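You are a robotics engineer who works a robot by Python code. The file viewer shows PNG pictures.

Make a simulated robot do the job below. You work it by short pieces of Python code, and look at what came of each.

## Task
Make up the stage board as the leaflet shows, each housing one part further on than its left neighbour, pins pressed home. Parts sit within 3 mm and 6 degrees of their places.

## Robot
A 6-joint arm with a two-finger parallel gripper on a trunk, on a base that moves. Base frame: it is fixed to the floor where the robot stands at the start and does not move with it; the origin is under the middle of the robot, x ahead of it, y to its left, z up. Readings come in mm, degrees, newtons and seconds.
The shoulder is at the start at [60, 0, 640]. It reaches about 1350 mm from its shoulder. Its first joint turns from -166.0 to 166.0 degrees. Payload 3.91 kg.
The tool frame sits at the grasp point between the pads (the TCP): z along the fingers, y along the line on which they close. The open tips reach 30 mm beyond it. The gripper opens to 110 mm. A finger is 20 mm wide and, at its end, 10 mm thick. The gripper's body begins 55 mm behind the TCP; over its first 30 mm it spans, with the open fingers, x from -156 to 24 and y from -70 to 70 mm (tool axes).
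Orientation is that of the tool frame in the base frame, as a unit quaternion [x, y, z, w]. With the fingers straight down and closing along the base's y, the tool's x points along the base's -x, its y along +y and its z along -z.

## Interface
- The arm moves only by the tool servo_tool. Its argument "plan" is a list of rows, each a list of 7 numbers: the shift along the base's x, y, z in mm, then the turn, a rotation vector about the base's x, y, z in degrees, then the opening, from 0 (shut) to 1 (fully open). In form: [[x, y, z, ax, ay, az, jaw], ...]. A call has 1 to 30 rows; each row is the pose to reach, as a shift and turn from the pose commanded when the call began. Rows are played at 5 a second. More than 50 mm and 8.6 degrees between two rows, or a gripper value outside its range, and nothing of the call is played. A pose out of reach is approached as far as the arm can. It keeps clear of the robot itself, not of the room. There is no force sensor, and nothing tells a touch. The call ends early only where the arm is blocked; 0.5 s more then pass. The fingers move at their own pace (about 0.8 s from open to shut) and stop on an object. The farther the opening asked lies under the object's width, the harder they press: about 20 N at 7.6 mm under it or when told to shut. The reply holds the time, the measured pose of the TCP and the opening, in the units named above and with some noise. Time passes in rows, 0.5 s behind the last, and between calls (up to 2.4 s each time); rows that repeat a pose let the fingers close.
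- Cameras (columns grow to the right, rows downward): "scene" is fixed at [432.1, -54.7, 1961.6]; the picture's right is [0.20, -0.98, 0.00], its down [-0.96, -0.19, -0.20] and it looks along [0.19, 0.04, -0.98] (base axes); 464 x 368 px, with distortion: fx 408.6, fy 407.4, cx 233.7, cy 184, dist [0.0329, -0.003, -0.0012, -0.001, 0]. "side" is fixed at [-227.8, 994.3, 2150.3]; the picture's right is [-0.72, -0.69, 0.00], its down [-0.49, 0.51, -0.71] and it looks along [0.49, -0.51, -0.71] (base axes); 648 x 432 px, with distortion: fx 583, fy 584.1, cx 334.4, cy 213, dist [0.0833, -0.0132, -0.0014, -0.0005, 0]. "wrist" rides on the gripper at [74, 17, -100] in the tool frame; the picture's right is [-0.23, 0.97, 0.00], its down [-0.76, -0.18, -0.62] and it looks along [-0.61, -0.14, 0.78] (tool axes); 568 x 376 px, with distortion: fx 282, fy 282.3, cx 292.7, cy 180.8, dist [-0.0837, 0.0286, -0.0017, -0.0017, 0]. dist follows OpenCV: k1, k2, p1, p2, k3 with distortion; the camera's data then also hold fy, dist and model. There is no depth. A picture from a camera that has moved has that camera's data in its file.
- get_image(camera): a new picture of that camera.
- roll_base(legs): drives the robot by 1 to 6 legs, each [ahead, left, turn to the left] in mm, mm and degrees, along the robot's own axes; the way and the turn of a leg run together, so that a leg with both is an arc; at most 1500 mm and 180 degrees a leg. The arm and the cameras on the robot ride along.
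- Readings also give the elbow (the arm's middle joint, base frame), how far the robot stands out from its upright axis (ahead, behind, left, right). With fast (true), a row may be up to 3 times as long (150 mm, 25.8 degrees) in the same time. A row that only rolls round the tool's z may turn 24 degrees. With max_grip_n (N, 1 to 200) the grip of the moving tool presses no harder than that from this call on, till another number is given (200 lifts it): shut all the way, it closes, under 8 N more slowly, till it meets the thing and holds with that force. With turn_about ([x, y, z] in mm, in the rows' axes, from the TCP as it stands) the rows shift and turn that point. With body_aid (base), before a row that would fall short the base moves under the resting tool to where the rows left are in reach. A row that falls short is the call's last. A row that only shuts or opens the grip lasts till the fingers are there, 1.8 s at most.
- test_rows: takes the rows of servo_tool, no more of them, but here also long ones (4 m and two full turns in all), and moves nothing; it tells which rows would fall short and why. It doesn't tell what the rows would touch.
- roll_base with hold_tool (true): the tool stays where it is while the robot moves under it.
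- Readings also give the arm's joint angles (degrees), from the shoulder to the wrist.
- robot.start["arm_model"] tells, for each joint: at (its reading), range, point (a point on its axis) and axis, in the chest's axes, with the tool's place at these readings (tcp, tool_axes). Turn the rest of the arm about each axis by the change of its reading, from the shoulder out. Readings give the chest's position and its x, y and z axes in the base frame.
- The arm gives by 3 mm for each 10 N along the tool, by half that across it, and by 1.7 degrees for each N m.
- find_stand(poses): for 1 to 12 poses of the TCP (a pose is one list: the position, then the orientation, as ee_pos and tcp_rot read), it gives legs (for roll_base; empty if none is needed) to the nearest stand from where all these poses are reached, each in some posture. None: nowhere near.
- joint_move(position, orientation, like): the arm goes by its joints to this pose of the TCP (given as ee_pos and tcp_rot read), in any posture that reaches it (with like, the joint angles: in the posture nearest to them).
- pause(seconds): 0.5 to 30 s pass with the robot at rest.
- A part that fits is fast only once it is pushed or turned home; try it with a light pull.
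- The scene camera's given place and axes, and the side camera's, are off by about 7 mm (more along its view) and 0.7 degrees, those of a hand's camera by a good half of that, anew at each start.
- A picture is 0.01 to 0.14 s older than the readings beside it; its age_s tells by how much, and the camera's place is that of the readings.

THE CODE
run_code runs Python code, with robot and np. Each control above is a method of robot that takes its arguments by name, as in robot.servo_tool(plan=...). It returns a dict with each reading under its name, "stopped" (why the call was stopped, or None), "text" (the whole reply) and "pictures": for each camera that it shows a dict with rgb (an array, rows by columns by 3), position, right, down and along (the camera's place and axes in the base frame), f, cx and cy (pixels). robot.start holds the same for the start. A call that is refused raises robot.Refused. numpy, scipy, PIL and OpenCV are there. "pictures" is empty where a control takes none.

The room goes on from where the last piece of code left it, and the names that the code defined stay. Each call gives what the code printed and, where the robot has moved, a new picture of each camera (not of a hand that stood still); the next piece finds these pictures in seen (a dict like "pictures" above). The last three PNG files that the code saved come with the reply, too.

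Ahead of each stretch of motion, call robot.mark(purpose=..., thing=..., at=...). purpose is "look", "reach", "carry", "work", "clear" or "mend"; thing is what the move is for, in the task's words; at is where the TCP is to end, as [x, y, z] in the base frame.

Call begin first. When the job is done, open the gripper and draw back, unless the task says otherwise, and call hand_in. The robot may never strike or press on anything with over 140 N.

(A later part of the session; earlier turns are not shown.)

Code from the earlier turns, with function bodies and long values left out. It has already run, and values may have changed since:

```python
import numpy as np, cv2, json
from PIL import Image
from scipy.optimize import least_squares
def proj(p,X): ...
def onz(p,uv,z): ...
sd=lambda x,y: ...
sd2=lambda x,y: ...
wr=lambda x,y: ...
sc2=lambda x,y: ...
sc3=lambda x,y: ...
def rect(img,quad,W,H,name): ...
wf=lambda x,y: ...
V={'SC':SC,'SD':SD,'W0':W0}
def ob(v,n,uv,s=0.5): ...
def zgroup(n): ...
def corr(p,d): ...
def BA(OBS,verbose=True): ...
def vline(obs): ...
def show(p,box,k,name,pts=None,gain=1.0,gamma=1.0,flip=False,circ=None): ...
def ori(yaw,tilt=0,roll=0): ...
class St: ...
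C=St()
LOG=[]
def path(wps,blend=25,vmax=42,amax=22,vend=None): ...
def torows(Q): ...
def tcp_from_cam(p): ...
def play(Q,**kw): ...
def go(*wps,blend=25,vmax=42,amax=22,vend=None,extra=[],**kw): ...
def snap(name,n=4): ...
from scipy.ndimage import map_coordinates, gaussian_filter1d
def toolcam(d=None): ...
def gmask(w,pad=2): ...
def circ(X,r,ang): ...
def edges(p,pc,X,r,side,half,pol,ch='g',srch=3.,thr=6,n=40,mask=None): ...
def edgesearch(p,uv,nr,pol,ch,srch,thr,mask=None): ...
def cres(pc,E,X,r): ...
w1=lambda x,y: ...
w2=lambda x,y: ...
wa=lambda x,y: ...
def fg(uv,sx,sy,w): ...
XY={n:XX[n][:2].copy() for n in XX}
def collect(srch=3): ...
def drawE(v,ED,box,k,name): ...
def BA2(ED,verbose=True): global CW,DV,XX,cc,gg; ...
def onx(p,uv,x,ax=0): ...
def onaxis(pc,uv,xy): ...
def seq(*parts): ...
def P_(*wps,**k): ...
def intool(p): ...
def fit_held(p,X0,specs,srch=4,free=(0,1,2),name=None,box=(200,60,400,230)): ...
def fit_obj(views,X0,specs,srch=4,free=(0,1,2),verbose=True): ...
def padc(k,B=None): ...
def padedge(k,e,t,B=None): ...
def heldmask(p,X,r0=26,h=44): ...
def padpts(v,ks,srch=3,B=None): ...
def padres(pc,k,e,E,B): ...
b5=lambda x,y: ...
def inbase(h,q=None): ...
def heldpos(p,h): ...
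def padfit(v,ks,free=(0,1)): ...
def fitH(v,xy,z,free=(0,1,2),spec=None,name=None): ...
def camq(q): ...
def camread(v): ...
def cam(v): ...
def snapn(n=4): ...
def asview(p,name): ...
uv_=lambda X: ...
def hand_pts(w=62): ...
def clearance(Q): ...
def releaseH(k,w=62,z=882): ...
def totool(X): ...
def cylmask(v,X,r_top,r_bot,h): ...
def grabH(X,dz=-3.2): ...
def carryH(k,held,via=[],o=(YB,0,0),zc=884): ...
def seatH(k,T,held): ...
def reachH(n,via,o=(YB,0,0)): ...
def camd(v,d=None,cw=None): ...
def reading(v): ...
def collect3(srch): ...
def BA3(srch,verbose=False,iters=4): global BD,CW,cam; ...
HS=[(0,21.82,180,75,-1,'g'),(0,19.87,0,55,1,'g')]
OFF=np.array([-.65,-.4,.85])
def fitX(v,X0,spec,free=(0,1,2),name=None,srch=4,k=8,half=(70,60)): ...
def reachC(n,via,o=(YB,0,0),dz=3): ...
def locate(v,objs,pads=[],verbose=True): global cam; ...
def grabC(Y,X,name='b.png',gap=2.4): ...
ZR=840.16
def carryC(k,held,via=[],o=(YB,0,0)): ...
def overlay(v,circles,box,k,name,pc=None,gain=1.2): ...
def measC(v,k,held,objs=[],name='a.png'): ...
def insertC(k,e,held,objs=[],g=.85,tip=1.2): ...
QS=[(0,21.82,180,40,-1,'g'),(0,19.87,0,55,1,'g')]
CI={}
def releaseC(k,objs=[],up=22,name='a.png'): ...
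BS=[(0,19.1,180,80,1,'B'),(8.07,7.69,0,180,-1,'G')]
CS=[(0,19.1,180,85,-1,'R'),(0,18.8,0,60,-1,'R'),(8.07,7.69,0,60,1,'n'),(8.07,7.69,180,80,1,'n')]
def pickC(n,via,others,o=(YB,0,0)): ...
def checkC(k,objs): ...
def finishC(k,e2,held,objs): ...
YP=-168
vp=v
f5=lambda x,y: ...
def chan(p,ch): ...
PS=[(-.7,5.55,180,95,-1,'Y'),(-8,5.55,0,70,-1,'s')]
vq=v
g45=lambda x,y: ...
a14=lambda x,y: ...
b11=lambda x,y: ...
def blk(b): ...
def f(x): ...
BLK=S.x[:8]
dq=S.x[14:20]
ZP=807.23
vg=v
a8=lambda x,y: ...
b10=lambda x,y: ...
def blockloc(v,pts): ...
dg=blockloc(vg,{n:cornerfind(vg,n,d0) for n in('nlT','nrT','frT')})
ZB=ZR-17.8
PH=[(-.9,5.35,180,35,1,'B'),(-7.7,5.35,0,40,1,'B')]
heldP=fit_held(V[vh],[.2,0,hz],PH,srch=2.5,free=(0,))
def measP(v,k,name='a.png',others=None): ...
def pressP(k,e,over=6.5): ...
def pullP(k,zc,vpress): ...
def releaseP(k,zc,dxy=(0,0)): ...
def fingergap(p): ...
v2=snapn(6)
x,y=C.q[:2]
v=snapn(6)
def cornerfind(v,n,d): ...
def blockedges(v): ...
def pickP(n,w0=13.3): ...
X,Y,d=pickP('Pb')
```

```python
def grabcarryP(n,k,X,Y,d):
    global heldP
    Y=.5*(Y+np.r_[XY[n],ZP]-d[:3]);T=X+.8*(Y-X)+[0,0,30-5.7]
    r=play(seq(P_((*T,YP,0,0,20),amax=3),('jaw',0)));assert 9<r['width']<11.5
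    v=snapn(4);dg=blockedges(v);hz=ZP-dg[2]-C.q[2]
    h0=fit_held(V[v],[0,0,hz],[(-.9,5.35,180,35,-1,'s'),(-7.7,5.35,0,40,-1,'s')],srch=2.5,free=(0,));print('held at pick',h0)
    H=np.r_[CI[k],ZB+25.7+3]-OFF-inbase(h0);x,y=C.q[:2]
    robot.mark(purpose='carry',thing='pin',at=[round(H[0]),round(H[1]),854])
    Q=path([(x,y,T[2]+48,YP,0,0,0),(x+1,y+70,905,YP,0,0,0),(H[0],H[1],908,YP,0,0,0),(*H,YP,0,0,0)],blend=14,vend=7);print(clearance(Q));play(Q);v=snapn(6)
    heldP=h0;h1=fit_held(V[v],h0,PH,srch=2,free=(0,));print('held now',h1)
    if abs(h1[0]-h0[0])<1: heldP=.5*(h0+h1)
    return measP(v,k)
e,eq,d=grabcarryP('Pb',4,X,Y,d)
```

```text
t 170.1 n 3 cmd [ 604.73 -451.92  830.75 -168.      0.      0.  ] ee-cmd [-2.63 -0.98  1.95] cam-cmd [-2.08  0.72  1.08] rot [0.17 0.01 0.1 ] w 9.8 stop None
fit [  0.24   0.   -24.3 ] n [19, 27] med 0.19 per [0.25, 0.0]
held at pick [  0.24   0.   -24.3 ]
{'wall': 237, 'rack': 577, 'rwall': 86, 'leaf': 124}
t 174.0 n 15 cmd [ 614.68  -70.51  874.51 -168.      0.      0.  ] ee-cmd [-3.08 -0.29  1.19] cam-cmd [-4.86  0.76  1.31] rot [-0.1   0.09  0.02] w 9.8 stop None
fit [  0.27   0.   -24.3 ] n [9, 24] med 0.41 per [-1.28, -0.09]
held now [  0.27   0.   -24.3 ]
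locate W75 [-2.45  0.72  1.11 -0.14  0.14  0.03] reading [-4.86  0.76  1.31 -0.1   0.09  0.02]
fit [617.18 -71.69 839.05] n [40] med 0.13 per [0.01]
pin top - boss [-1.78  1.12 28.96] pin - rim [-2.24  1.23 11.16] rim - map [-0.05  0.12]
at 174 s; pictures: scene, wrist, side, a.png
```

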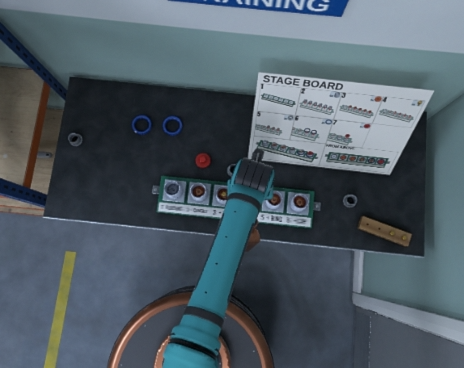

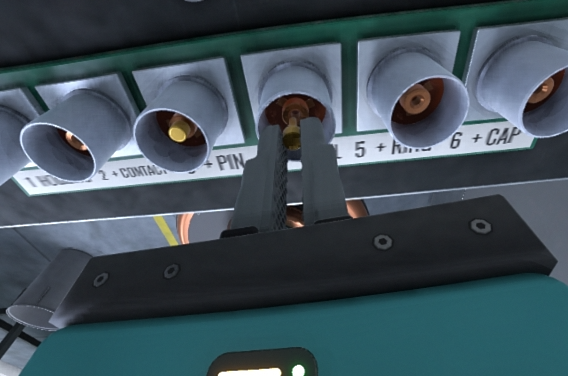

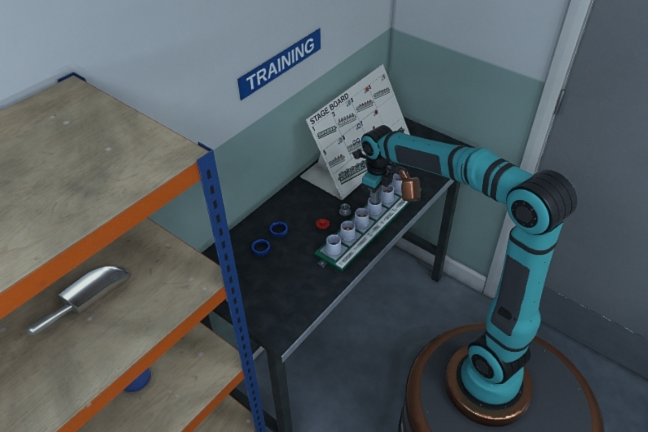

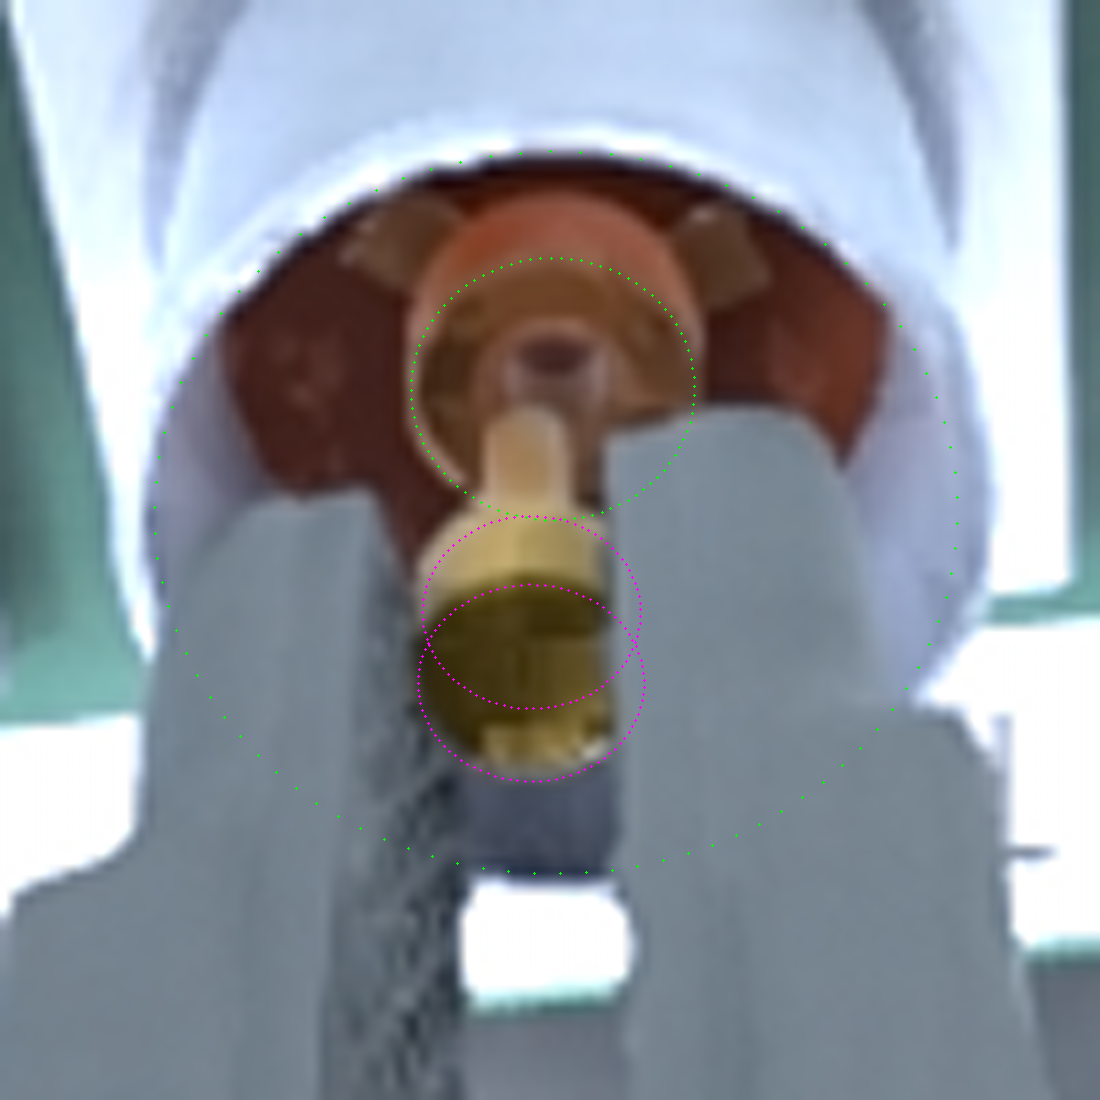

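```python
heldP[0]+=.35
def pressP(k,e,over=6.5):
    x,y=C.q[:2]-.8*e[:2];z0=C.q[2];zh=z0-(e[2]-7.7)
    robot.mark(purpose='work',thing='pin',at=[round(x),round(y),round(zh)])
    zs=list(z0+(zh-z0)*np.array([.03,.15,.38,.64,.86,1]))+[zh-over*.45,zh-over*.8,zh-over]
    r=play([np.array([x,y,z,YP,0,0,0]) for z in zs]);v=snapn(8);print('home cmd z',zh)
    e,eq,d=measP(v,k,'c.png');return v,zh,e,d
vpr,zh,e,d=pressP(4,np.array([-1.7,1.3,e[2]]))
zt=C.q[2]+d[2];print('true z at press',zt)
if 5.5<e[2]<8.7: v,e2,d2=pullP(4,zt-OFF[2]+3.3,vpr);print('rise',C.q[2]+d2[2]-zt)
```

```text
t 176.2 n 9 cmd [ 616.04  -71.55  846.75 -168.      0.      0.  ] ee-cmd [-1.04 -0.35  7.25] cam-cmd [-0.61 -0.03  6.84] rot [ 0.05 -0.09  0.  ] w 9.8 stop None
home cmd z 853.2451694933028
locate W76 [ 0.43 -0.16  7.16 -0.09 -0.    0.01] reading [-0.61 -0.03  6.84  0.05 -0.09  0.  ]
fit [615.63 -71.09 833.  ] n [12] med 0.11 per [-0.04]
pin top - boss [ 2.8  -0.72  7.25] pin - rim [  1.01  -0.33 -10.55] rim - map [ 1.27 -0.16]
true z at press 853.9091842455998
t 177.3 n 3 cmd [ 616.04  -71.55  856.36 -168.      0.      0.  ] ee-cmd [-1.94 -1.35  1.34] cam-cmd [-1.61  0.19  0.86] rot [-0.14  0.09 -0.03] w 9.4 stop None
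locate W77 [-0.78 -0.09  1.54 -0.22  0.13  0.02] reading [-1.61  0.19  0.86 -0.14  0.09 -0.03]
fit [614.31 -70.64 838.62] n [16] med 0.14 per [0.11]
pin top - boss [ 1.59 -0.65 11.25] pin - rim [ 2.33 -0.78 -6.55] rim - map [-1.25  0.36]
W76 [[106, 106, 108, 108, 110, 111, 114, 109, 77, 69, 73, 74, 73, 57, 49, 42, 42, 41, 41, 52, 61, 70, 66, 65, 67, 73, 79, 74, 45, 38, 30, 32, 32, 32, 32, 31, 30, 29, 29, 29, 30, 32, 42, 48, 51, 62, 54, 33, 52, 49, 45, 43, 42, 43, 42, 41], [140, 141, 142, 143, 145, 147, 146, 127, 74, 50, 45, 45, 43, 29, 22, 16, 17, 17, 18, 32, 41, 47, 37, 32, 31, 35, 40, 36, 12, 10, 5, 8, 8, 8, 8, 8, 7, 7, 7, 6, 7, 6, 13, 16, 19, 35, 38, 33, 64, 66, 64, 61, 60, 62, 61, 60]]
W77 [[104, 105, 108, 109, 111, 118, 105, 70, 72, 75, 75, 77, 76, 55, 45, 38, 38, 37, 37, 50, 58, 66, 64, 65, 72, 76, 77, 72, 49, 39, 28, 29, 30, 29, 29, 28, 28, 27, 26, 26, 27, 29, 40, 50, 57, 80, 60, 28, 45, 47, 45, 42, 40, 41, 40, 39], [137, 139, 143, 145, 147, 148, 120, 62, 49, 46, 46, 47, 47, 28, 19, 14, 14, 14, 15, 30, 39, 43, 37, 32, 36, 38, 38, 34, 16, 11, 3, 7, 7, 7, 7, 6, 6, 6, 5, 5, 5, 5, 12, 17, 22, 48, 42, 26, 55, 64, 63, 60, 58, 59, 58, 57]]
rise 3.9922710674535438
at 177 s; pictures: scene, wrist, side, c.png, b.png, a.png
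```

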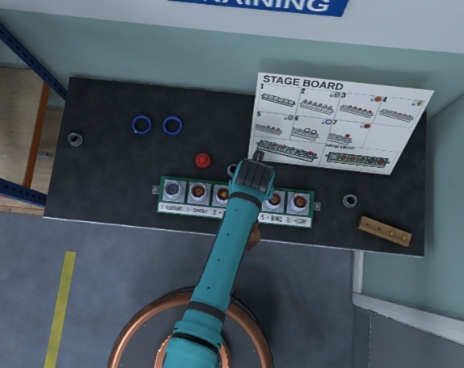

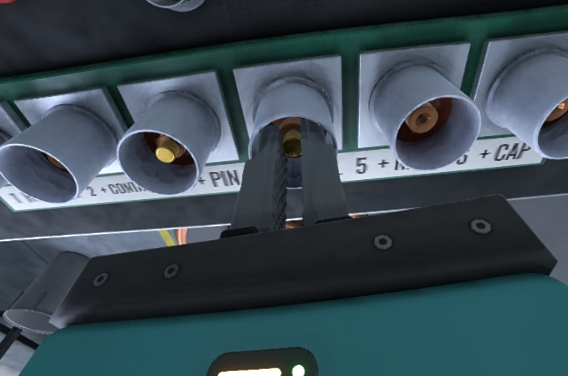

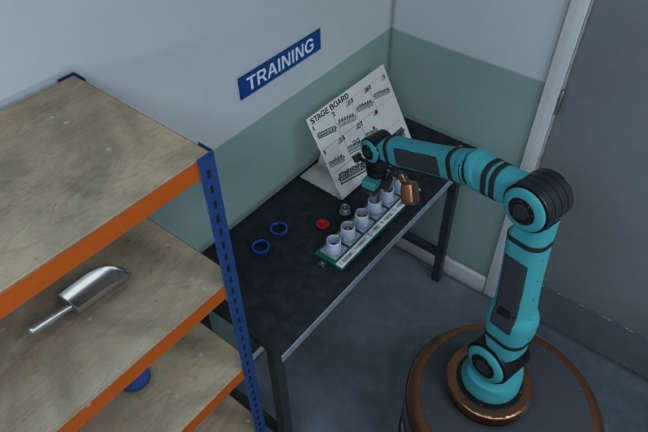

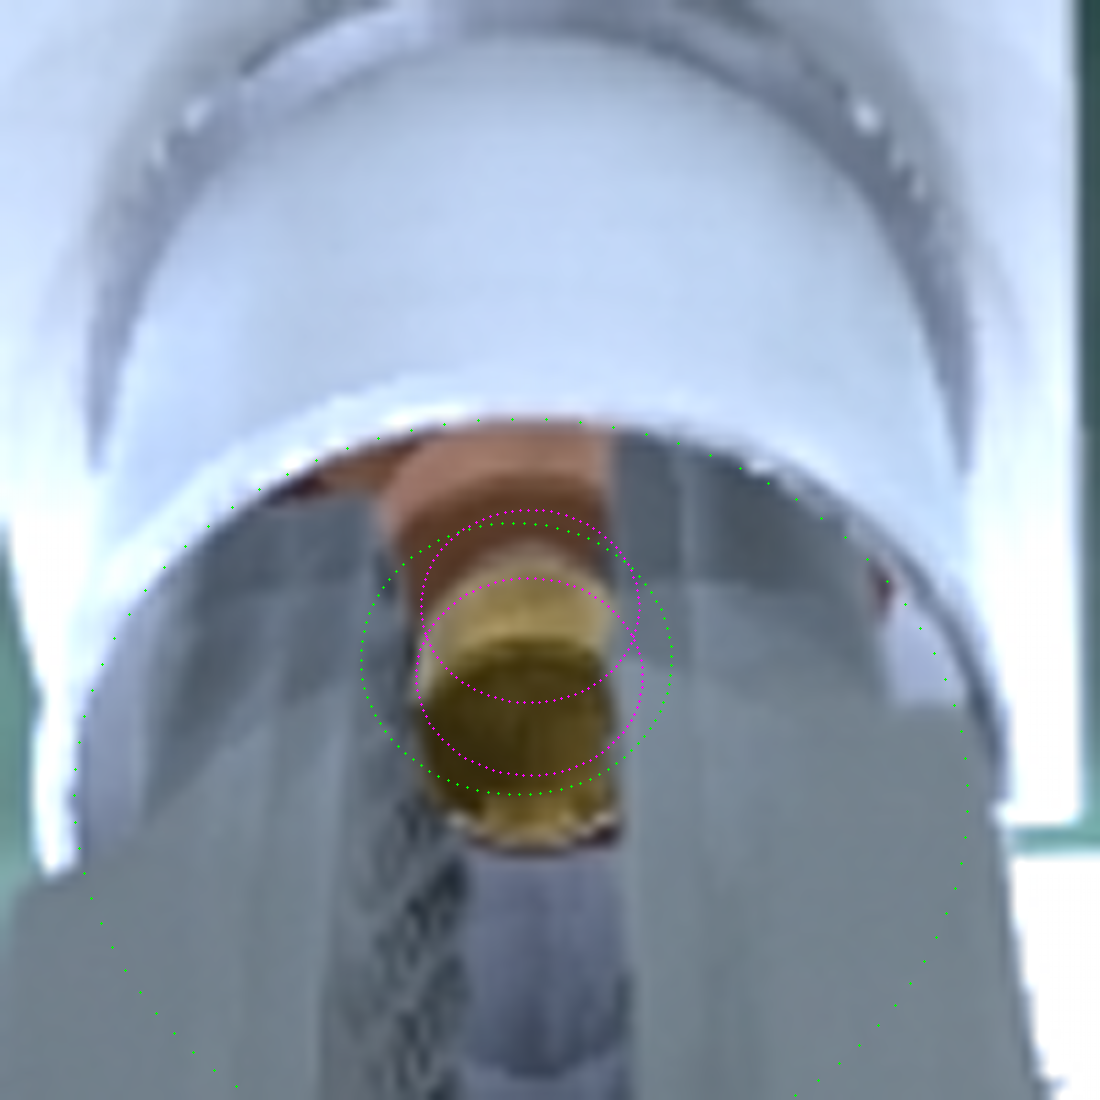

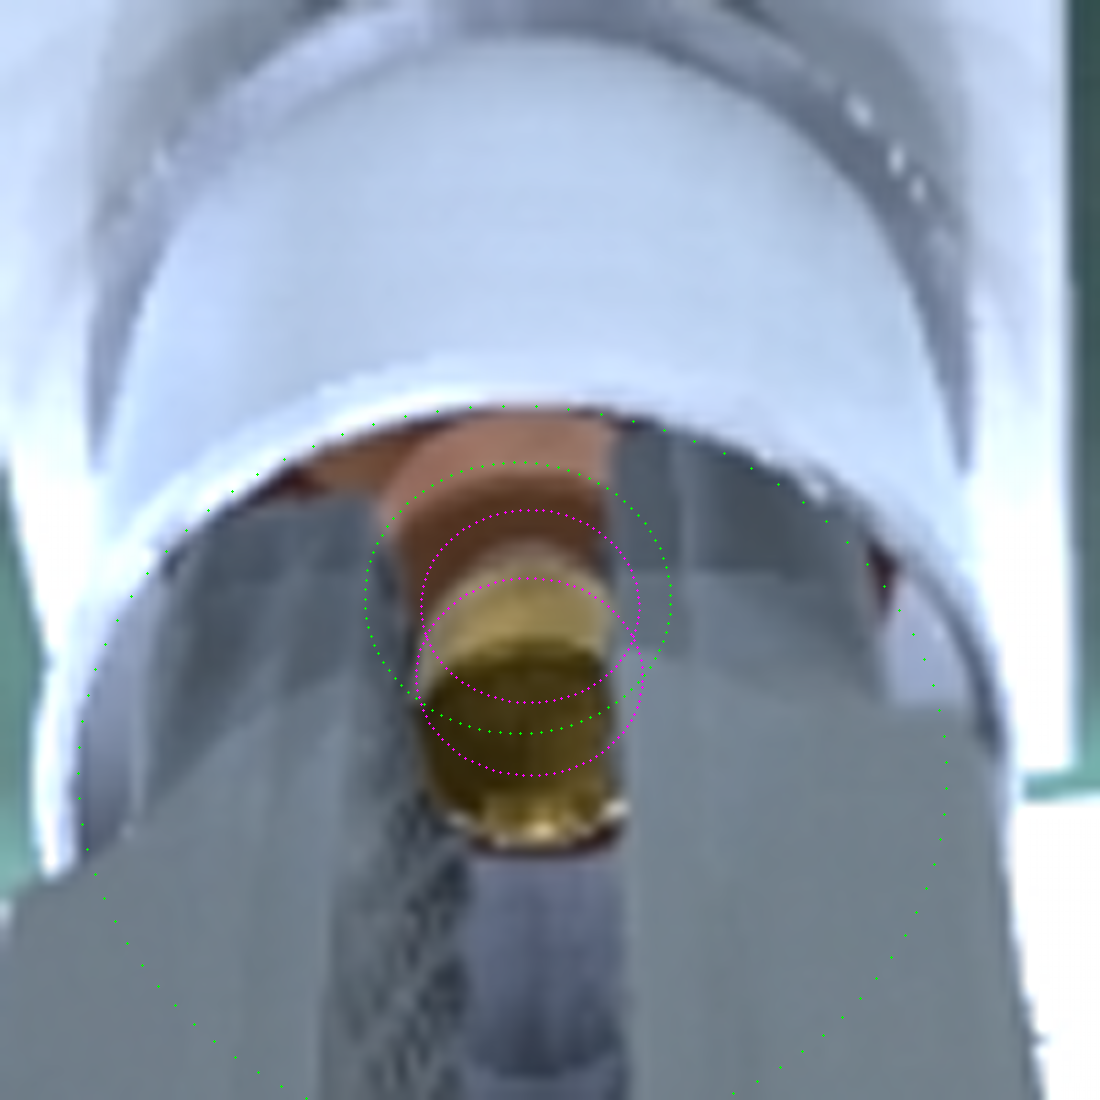

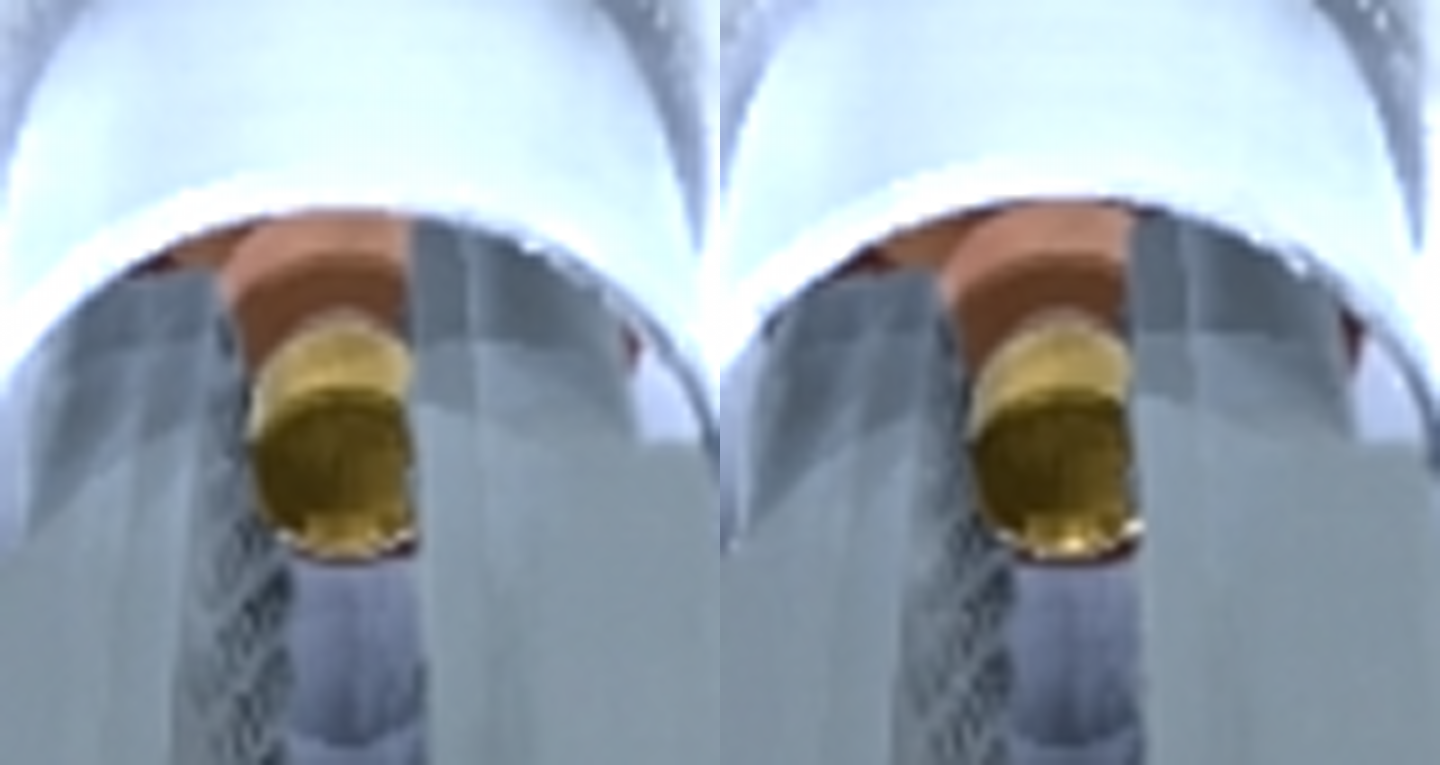

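```python
v=snapn(6)
Image.fromarray(V[v]['f32'].clip(0,255).astype(np.uint8)).resize((1136,752),Image.BICUBIC).save('a.png')
Image.fromarray(show(V[v],(255,95,335,180),10,None,gain=2.2,gamma=.9)).save('b.png')
print(v,reading(v))
for l in LOG[-12:]: print(l[0][:3].round(2),(l[1]-l[0][:3]).round(2),l[3].round(2)-l[0][:3].round(2),l[4].round(2),l[5])
print(heldP,XY,CI)
```

```text
W78 [-1.61  0.19  0.86 -0.14  0.09 -0.03]
[ 610.35 -417.85  830.79] [-0.95 -0.15 -0.09] [ 0.6  -0.67  0.98] [-0.23  0.13  0.04] 9.9
[607.61   0.6  897.  ] [-1.61  0.7   0.6 ] [-2.63  0.7   1.88] [-0.24  0.06  0.02] 9.9
[608.25  -0.15 873.58] [-1.75 -0.15  2.32] [-0.7   1.07  2.92] [-0.31  0.08 -0.01] 9.9
[607.86  -0.24 846.49] [-2.26 -0.56  7.21] [-2.43  1.13  6.64] [-0.24  0.03  0.1 ] 9.9
[607.86  -0.24 856.3 ] [-1.86 -0.86  0.4 ] [-1.93  0.24  0.41] [-0.33  0.09  0.05] 9.9
[608.26  -0.24 852.6 ] [-2.16 -0.46  0.9 ] [-1.01  0.6   0.87] [-0.29  0.13  0.06] 10.9
[608.26  -0.24 856.  ] [-1.96 -0.36  1.8 ] [-2.29 -0.57  0.61] [-0.25 -0.22  0.02] 11.5
[ 604.44 -452.2   833.68] [-1.04 -0.1   0.12] [ 1.14 -0.14  0.23] [0.02 0.23 0.08] 21.2
[ 604.73 -451.92  830.75] [-2.63 -0.98  1.95] [-2.07  0.73  1.07] [0.17 0.01 0.1 ] 9.8
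[614.68 -70.51 874.51] [-3.08 -0.29  1.19] [-4.86  0.76  1.31] [-0.1   0.09  0.02] 9.8
[616.04 -71.55 846.75] [-1.04 -0.35  7.25] [-0.61 -0.02  6.84] [ 0.05 -0.09  0.  ] 9.8
[616.04 -71.55 856.36] [-1.94 -1.35  1.34] [-1.61  0.19  0.85] [-0.14  0.09 -0.03] 9.4
[  0.61   0.   -24.3 ] {'Ca': array([581.16, 431.49]), 'Cb': array([529.96, 360.69]), 'Cc': array([641.5, 271.4]), 'Cd': array([536.6 , 248.67]), 'Ce': array([846.38, 372.87]), 'Ha': array([506.16, 452.16]), 'Hb': array([616.99, 337.92]), 'Hc': array([685.15, 203.13]), 'Hd': array([709.97, 400.06]), 'He': array([821.65, 435.58]), 'Hf': array([862.64,  72.58]), 'K': array([700.82,  83.6 ]), 'Pa': array([ 609.5 , -418.17]), 'Pb': array([ 603.79, -452.6 ]), 'Pc': array([ 598.08, -487.02]), 'Pd': array([ 592.37, -521.44]), 'Ra': array([771.45, 287.  ]), 'Rb': array([788.03, 196.26]), 'Sa': array([686.37, 469.06]), 'Sb': array([690.1 , -11.26]), 'Sc': array([ 667.89, -361.68]), 'lBL': array([735.26, -46.64]), 'lBR': array([ 771.84, -470.93]), 'lTL': array([884.86, -32.81]), 'lTR': array([ 923.97, -456.78]), 'scr': array([587.21, 200.38]), 'stud1': array([593.54, 143.5 ]), 'stud2': array([600.9,  71.2]), 'stud3': array([608.11,  -0.51]), 'stud4': array([615.11, -72.52]), 'stud5': array([ 622.54, -144.3 ]), 'stud6': array([ 629.8 , -216.75]), 'tcL': array([437.71, 500.7 ]), 'tcR': array([ 554.85, -598.32]), 'Q6': array([ 629.98, -214.71]), 'Q5': array([ 622.89, -142.42]), 'Q4': array([614.78, -71.09]), 'Q3': array([606.88,  -0.09]), 'Q2': array([601.3 ,  71.71]), 'Q1': array([592.83, 144.54])} {3: array([606.96,   0.2 ]), 4: array([614.27, -70.86]), 5: array([ 622.93, -142.07]), 6: array([ 630.  , -214.55])}
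at 177 s; pictures: a.png, b.png
```

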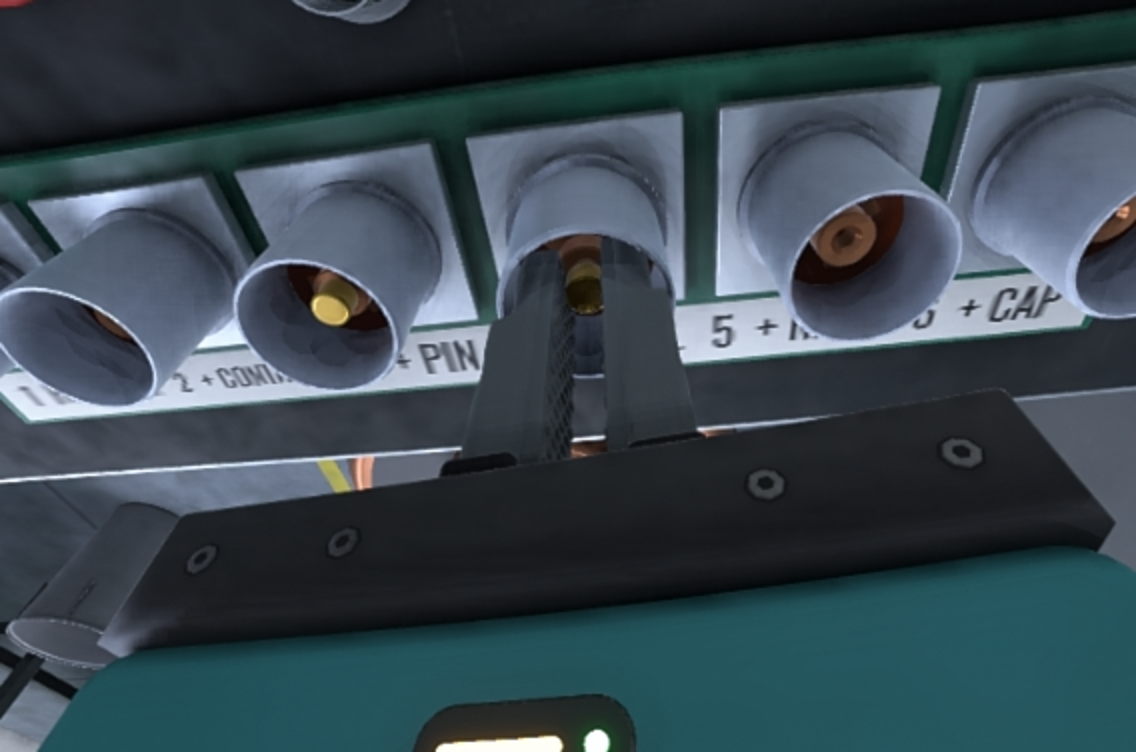

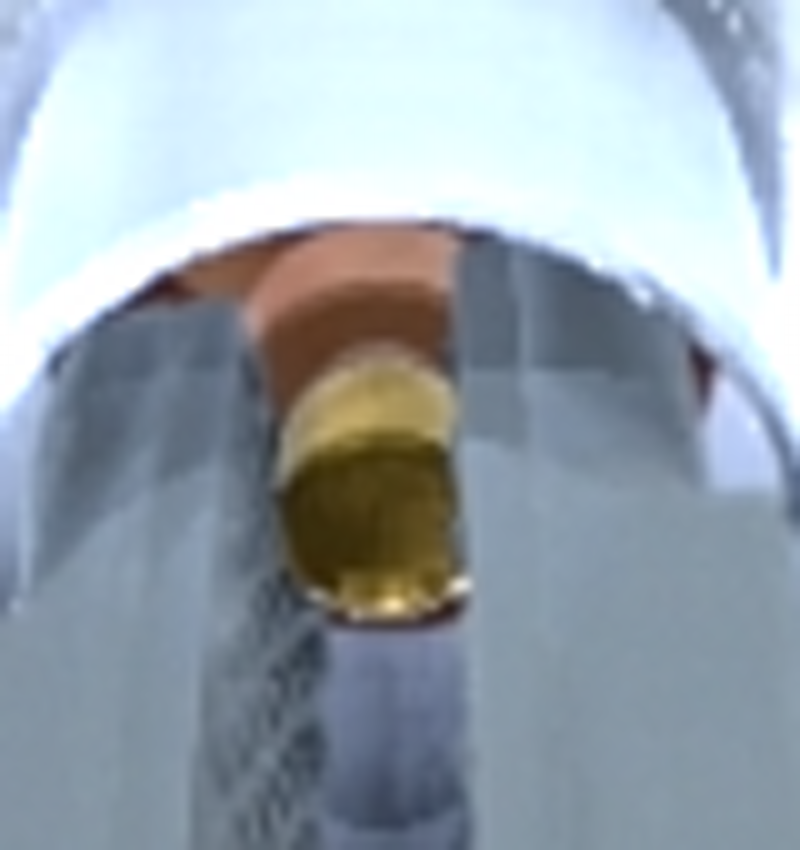

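```python
ks=[k for k in V if k.startswith('W') and k[1:].isdigit() and int(k[1:])>=66]
for k in ks: print(k,np.round(V[k].get('q',0),2))
box=(255,95,335,180)
ims=[show(V[j],box,5,None,gain=2.2,gamma=.9) for j in ks]
while len(ims)%4: ims.append(ims[-1]*0)
Image.fromarray(np.vstack([np.hstack(ims[i:i+4]) for i in range(0,len(ims),4)])).save('a.png')
```

```text
W66 0
W67 0
W68 0
W69 0
W70 0
W71 0
W72 0
W73 0
W74 0
W75 0
W76 0
W77 0
W78 0
at 177 s; pictures: a.png
```

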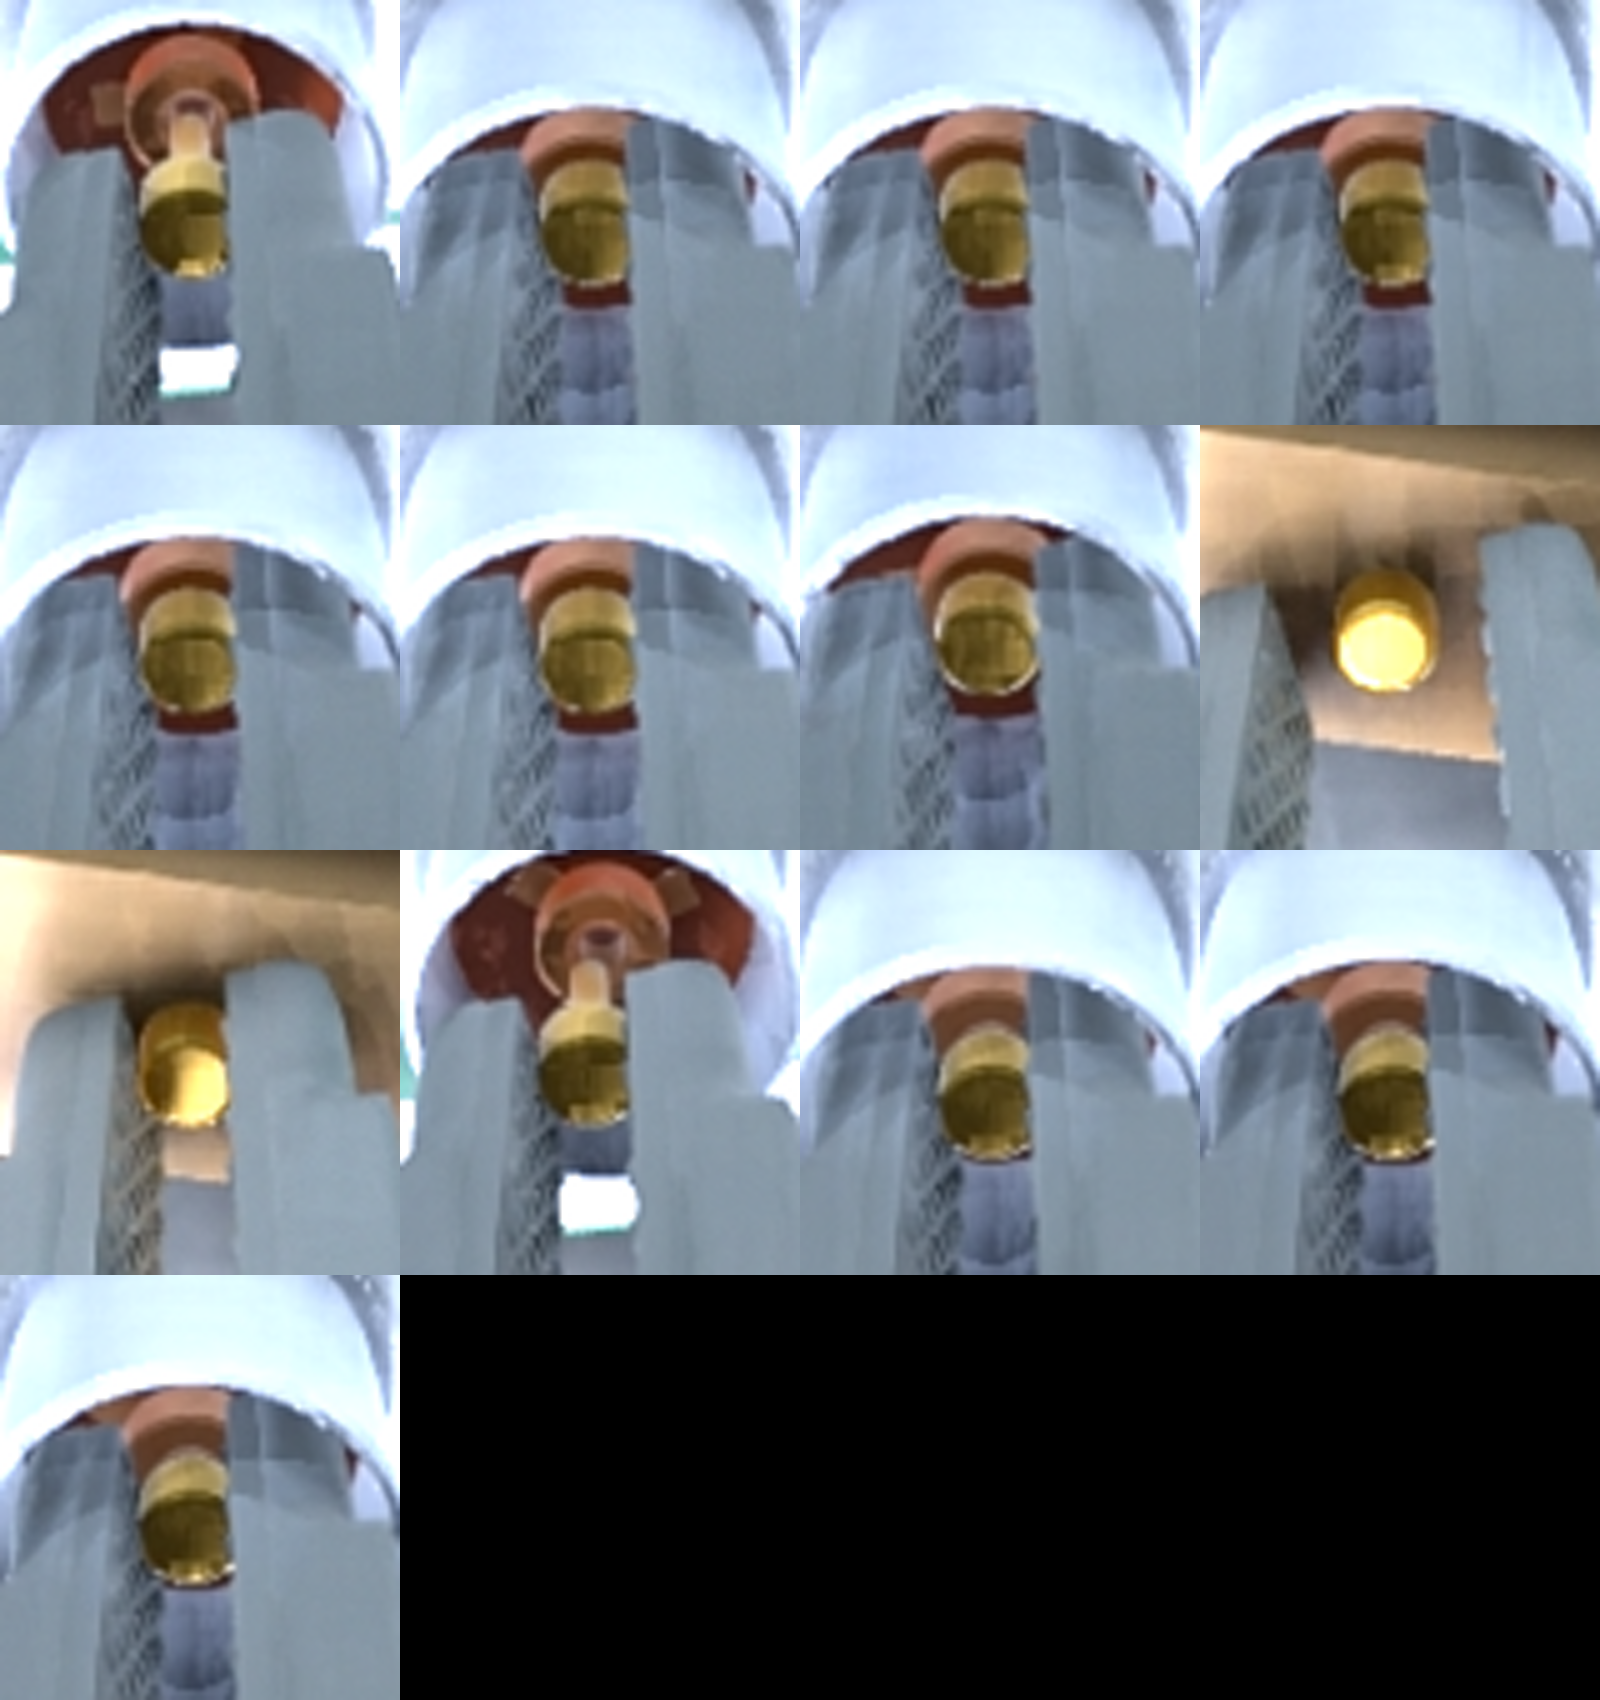

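```python
d=locate(v,['Q2','Q3','Q5','Q6'],[2,3,4,5,6])
print('true tcp',C.q[:3]+d[:3])
for z in (0,1,2,3,4):
    Qc=fitX(v,np.r_[XY['Q4'],ZR+z]-d[:3],[(0,19.87,0,70,1,'g')],free=(0,1),srch=3.5)
    print(z,Qc+d[:3]-np.r_[XY['Q4'],ZR])
print(QS,HS,PH,PS,CS,BS)
print(padc(4))
```

```text
locate W78 [-0.78 -0.09  1.54 -0.21  0.13  0.03] reading [-1.61  0.19  0.86 -0.14  0.09 -0.03]
true tcp [615.26 -71.64 857.9 ]
fit [614.28 -70.6  838.62] n [16] med 0.14 per [0.11]
0 [-1.28  0.4   0.  ]
fit [614.76 -70.71 839.62] n [14] med 0.13 per [0.06]
1 [-0.8   0.29  1.  ]
fit [615.24 -70.84 840.62] n [14] med 0.12 per [0.02]
2 [-0.32  0.15  2.  ]
fit [615.73 -70.97 841.62] n [15] med 0.1 per [0.03]
3 [0.16 0.02 3.  ]
fit [616.24 -71.12 842.62] n [16] med 0.12 per [-0.0]
4 [ 0.67 -0.13  4.  ]
[(0, 21.82, 180, 40, -1, 'g'), (0, 19.87, 0, 55, 1, 'g')] [(0, 21.82, 180, 75, -1, 'g'), (0, 19.87, 0, 55, 1, 'g')] [(-0.9, 5.35, 180, 35, 1, 'B'), (-7.7, 5.35, 0, 40, 1, 'B')] [(-0.7, 5.55, 180, 95, -1, 'Y'), (-8, 5.55, 0, 70, -1, 's')] [(0, 19.1, 180, 85, -1, 'R'), (0, 18.8, 0, 60, -1, 'R'), (8.07, 7.69, 0, 60, 1, 'n'), (8.07, 7.69, 180, 80, 1, 'n')] [(0, 19.1, 180, 80, 1, 'B'), (8.07, 7.69, 0, 180, -1, 'G')]
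[615.1  -71.33 796.69]
at 177 s; pictures: none, as the robot has not moved
```

```python
x,y=C.q[:2]+[-.3,.2]
robot.mark(purpose='mend',thing='pin',at=[round(x),round(y),867])
Q=[np.array([x,y,z,YP,0,0,j]) for z,j in[(853.8,0),(852.6,0),(852.6,13.3),(852.8,13.3),(856,13.3),(862,13.3),(866.8,13.3)]]
r=play(Q);v=snapn(8)
d=locate(v,['Q2','Q3','Q5','Q6'],[2,3,4,5,6]);print('true tcp',C.q[:3]+d[:3])
Qc=fitX(v,np.r_[XY['Q4'],ZR]-d[:3],[(0,19.87,0,70,1,'g')],free=(0,1),srch=3);print('rim-map',Qc[:2]+d[:2]-XY['Q4'])
Image.fromarray(show(V[v],(245,80,345,180),10,None,gain=2.0,gamma=.9)).save('b.png')
print(V[v]['f32'][100:166,291:295].mean(1)[:,[0,2]].round(0).astype(int).T.tolist())
```

```text
t 179.2 n 7 cmd [ 615.74  -71.35  866.8  -168.      0.      0.  ] ee-cmd [-2.64 -0.25 -0.1 ] cam-cmd [-2.16  0.79  0.88] rot [-0.01  0.06  0.06] w 13.8 stop None
locate W79 [-1.02  0.14  0.09 -0.19  0.1   0.03] reading [-2.16  0.79  0.88 -0.01  0.06  0.06]
true tcp [614.72 -71.21 866.89]
fit [615.49 -71.88 840.07] n [27] med 0.12 per [0.01]
rim-map [-0.31 -0.65]
[[100, 100, 103, 106, 114, 100, 45, 63, 76, 76, 77, 79, 70, 56, 41, 38, 38, 38, 42, 55, 74, 79, 78, 87, 94, 95, 80, 61, 48, 46, 46, 49, 48, 45, 44, 43, 46, 47, 51, 61, 70, 76, 86, 86, 42, 22, 48, 50, 46, 44, 45, 47, 47, 46, 46, 45, 44, 42, 41, 39, 37, 36, 35, 35, 34, 38], [134, 134, 137, 141, 146, 122, 48, 47, 48, 44, 45, 47, 39, 28, 15, 12, 13, 14, 19, 33, 50, 48, 40, 44, 48, 49, 36, 22, 13, 13, 14, 16, 15, 13, 13, 12, 14, 14, 16, 22, 27, 31, 43, 50, 18, 11, 49, 60, 61, 60, 62, 64, 65, 65, 65, 64, 63, 61, 59, 57, 54, 52, 52, 51, 50, 55]]
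at 179 s; pictures: scene, wrist, side, b.png
```

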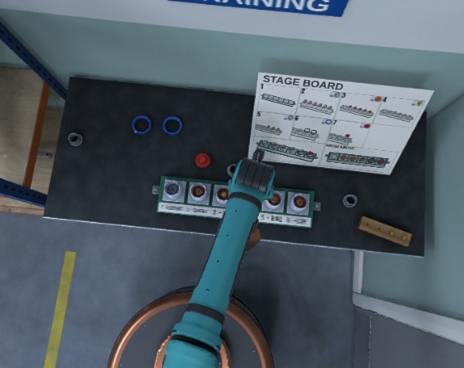

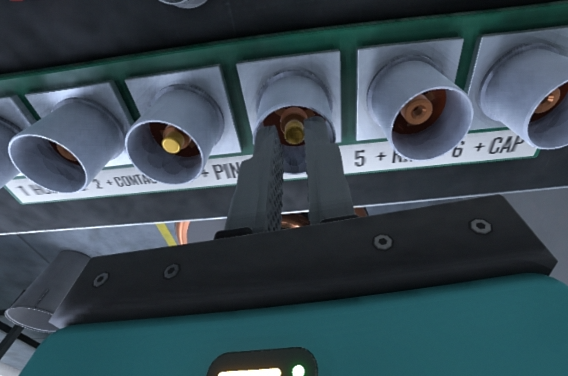

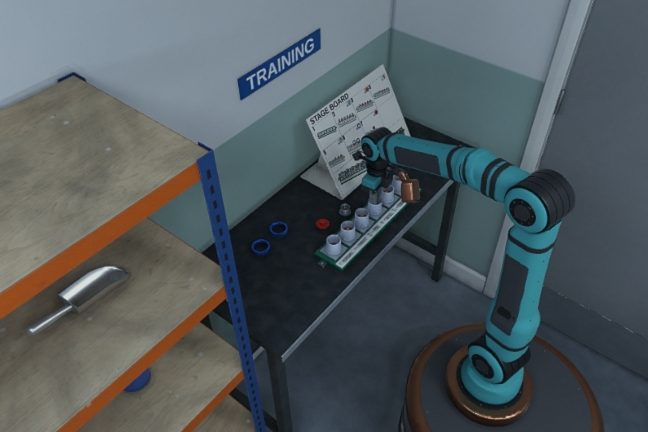

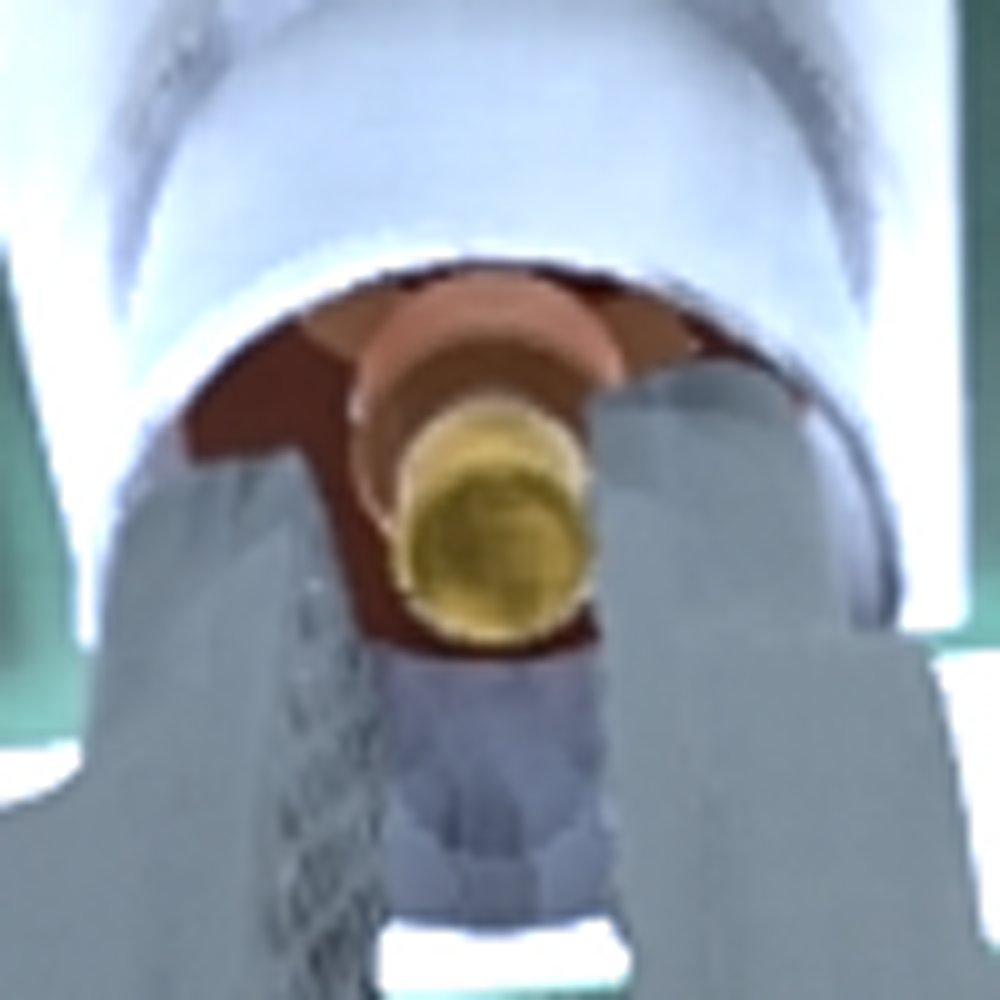

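```python
XY['Q4']=Qc[:2]+d[:2]
x,y=C.q[:2]+[-.2,-.3]
robot.mark(purpose='work',thing='pin',at=[round(x),round(y),861])
Q=[np.r_[C.q,0]]+[np.array([x,y,z,YP,0,0,0]) for z in(865,861.5,857.5,854,851.5)]
r=play(Q);v=snapn(8)
d=locate(v,['Q2','Q3','Q5','Q6'],[2,3,4,5,6]);print('true tcp',C.q[:3]+d[:3])
Image.fromarray(show(V[v],(245,80,345,180),10,None,gain=2.0,gamma=.9)).save('b.png')
```

```text
t 180.9 n 6 cmd [ 615.54  -71.65  851.5  -168.      0.      0.  ] ee-cmd [-1.84 -0.95 10.4 ] cam-cmd [-2.38 -0.16 11.39] rot [-0.09  0.07 -0.  ] w 0.0 stop None
locate W80 [-1.14 -0.33 10.36 -0.17  0.09  0.02] reading [-2.38 -0.16 11.39 -0.09  0.07 -0.  ]
true tcp [614.4  -71.98 861.86]
at 181 s; pictures: scene, wrist, side, b.png
```

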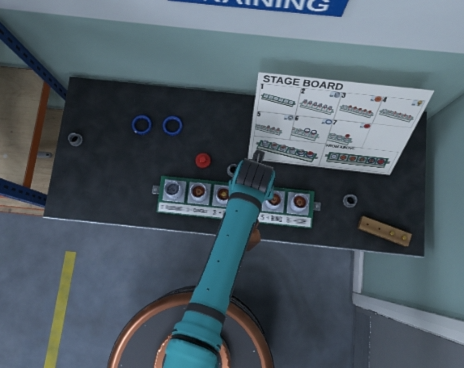

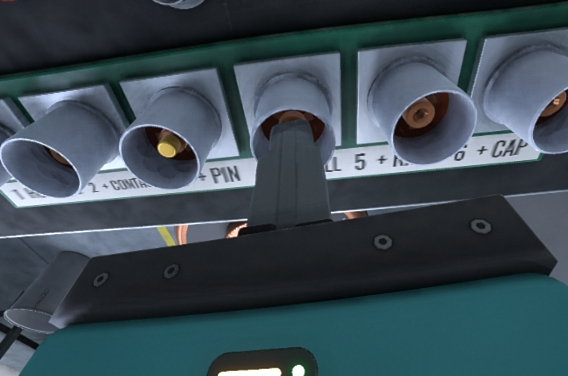

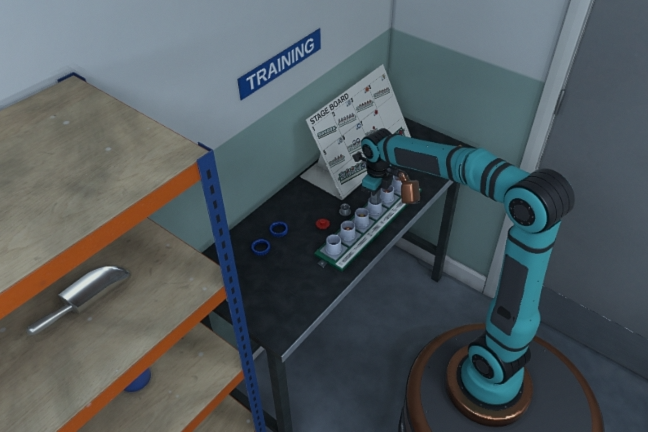

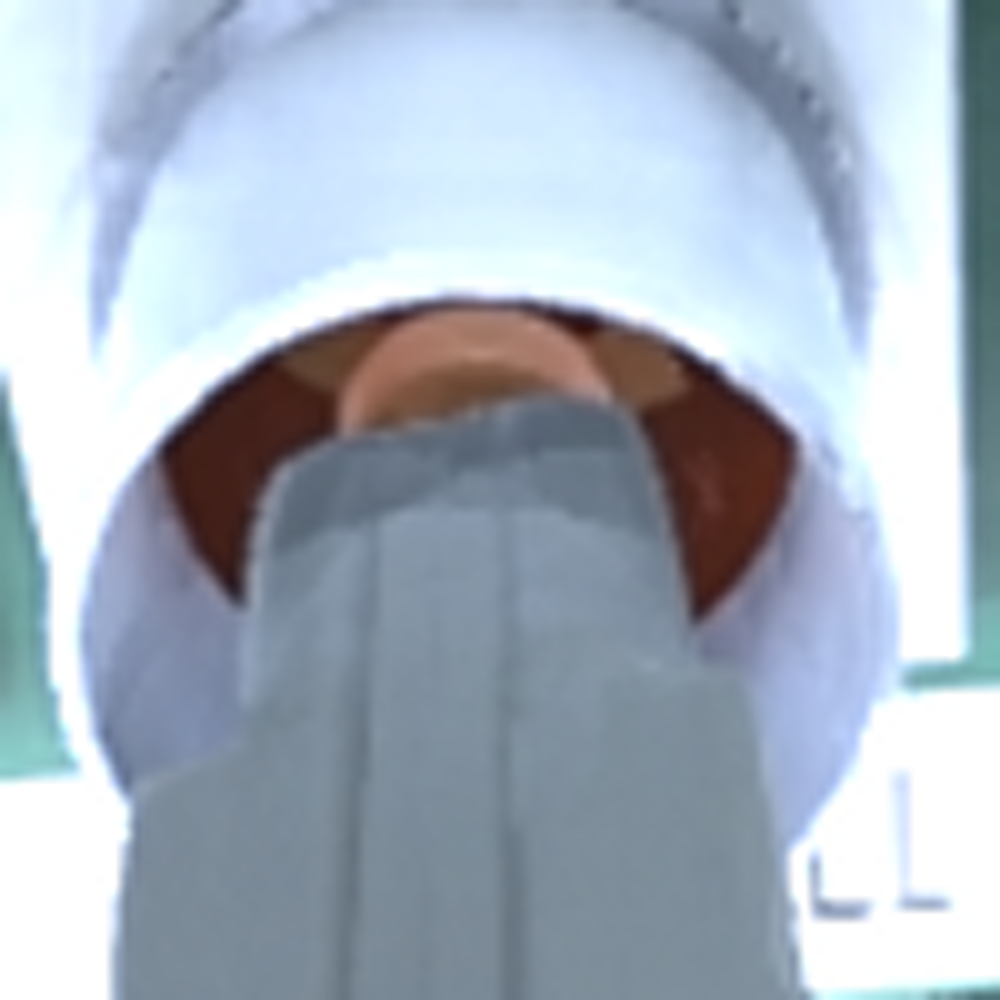

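```python
x,y=C.q[:2]
robot.mark(purpose='work',thing='pin',at=[round(x),round(y),856])
Q=[np.array([x,y,z,YP,0,0,j]) for z,j in[(856,0),(861,0),(863,0),(863,13.3)]]
r=play(Q);v=snapn(8)
d=locate(v,['Q2','Q3','Q5','Q6'],[2,3,4,5,6]);print('true tcp',C.q[:3]+d[:3])
Qc=fitX(v,np.r_[XY['Q4'],ZR]-d[:3],[(0,19.87,0,70,1,'g')],free=(0,1),srch=3);print('rim-map',Qc[:2]+d[:2]-XY['Q4'])
Image.fromarray(show(V[v],(245,80,345,180),10,None,gain=2.0,gamma=.9)).save('b.png')
print(V[v]['f32'][100:166,291:295].mean(1)[:,[0,2]].round(0).astype(int).T.tolist())
```

```text
t 181.9 n 4 cmd [ 615.54  -71.65  863.   -168.      0.      0.  ] ee-cmd [-1.54 -2.05  1.6 ] cam-cmd [-1.06 -0.33  1.56] rot [0.14 0.35 0.04] w 13.6 stop None
locate W81 [-0.16 -0.93  1.62 -0.09  0.31  0.02] reading [-1.06 -0.33  1.56  0.14  0.35  0.04]
true tcp [615.39 -72.57 864.62]
fit [615.09 -71.34 838.54] n [26] med 0.12 per [-0.01]
rim-map [ 0.46 -0.52]
[[105, 105, 106, 110, 113, 111, 123, 130, 73, 56, 73, 75, 76, 80, 79, 58, 43, 33, 33, 53, 69, 70, 70, 69, 69, 61, 48, 41, 37, 41, 42, 49, 49, 49, 48, 48, 47, 47, 56, 65, 69, 74, 75, 47, 26, 27, 27, 25, 27, 32, 32, 33, 36, 38, 42, 42, 41, 41, 40, 40, 37, 36, 34, 34, 36, 44], [139, 139, 140, 144, 148, 148, 159, 160, 84, 45, 47, 45, 44, 48, 48, 28, 14, 4, 4, 23, 36, 32, 30, 29, 30, 25, 15, 11, 9, 12, 12, 17, 17, 16, 16, 16, 14, 13, 19, 25, 28, 36, 44, 23, 6, 7, 8, 10, 19, 32, 36, 40, 44, 49, 54, 56, 56, 56, 56, 56, 54, 52, 50, 50, 53, 62]]
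at 182 s; pictures: scene, wrist, side, b.png
```

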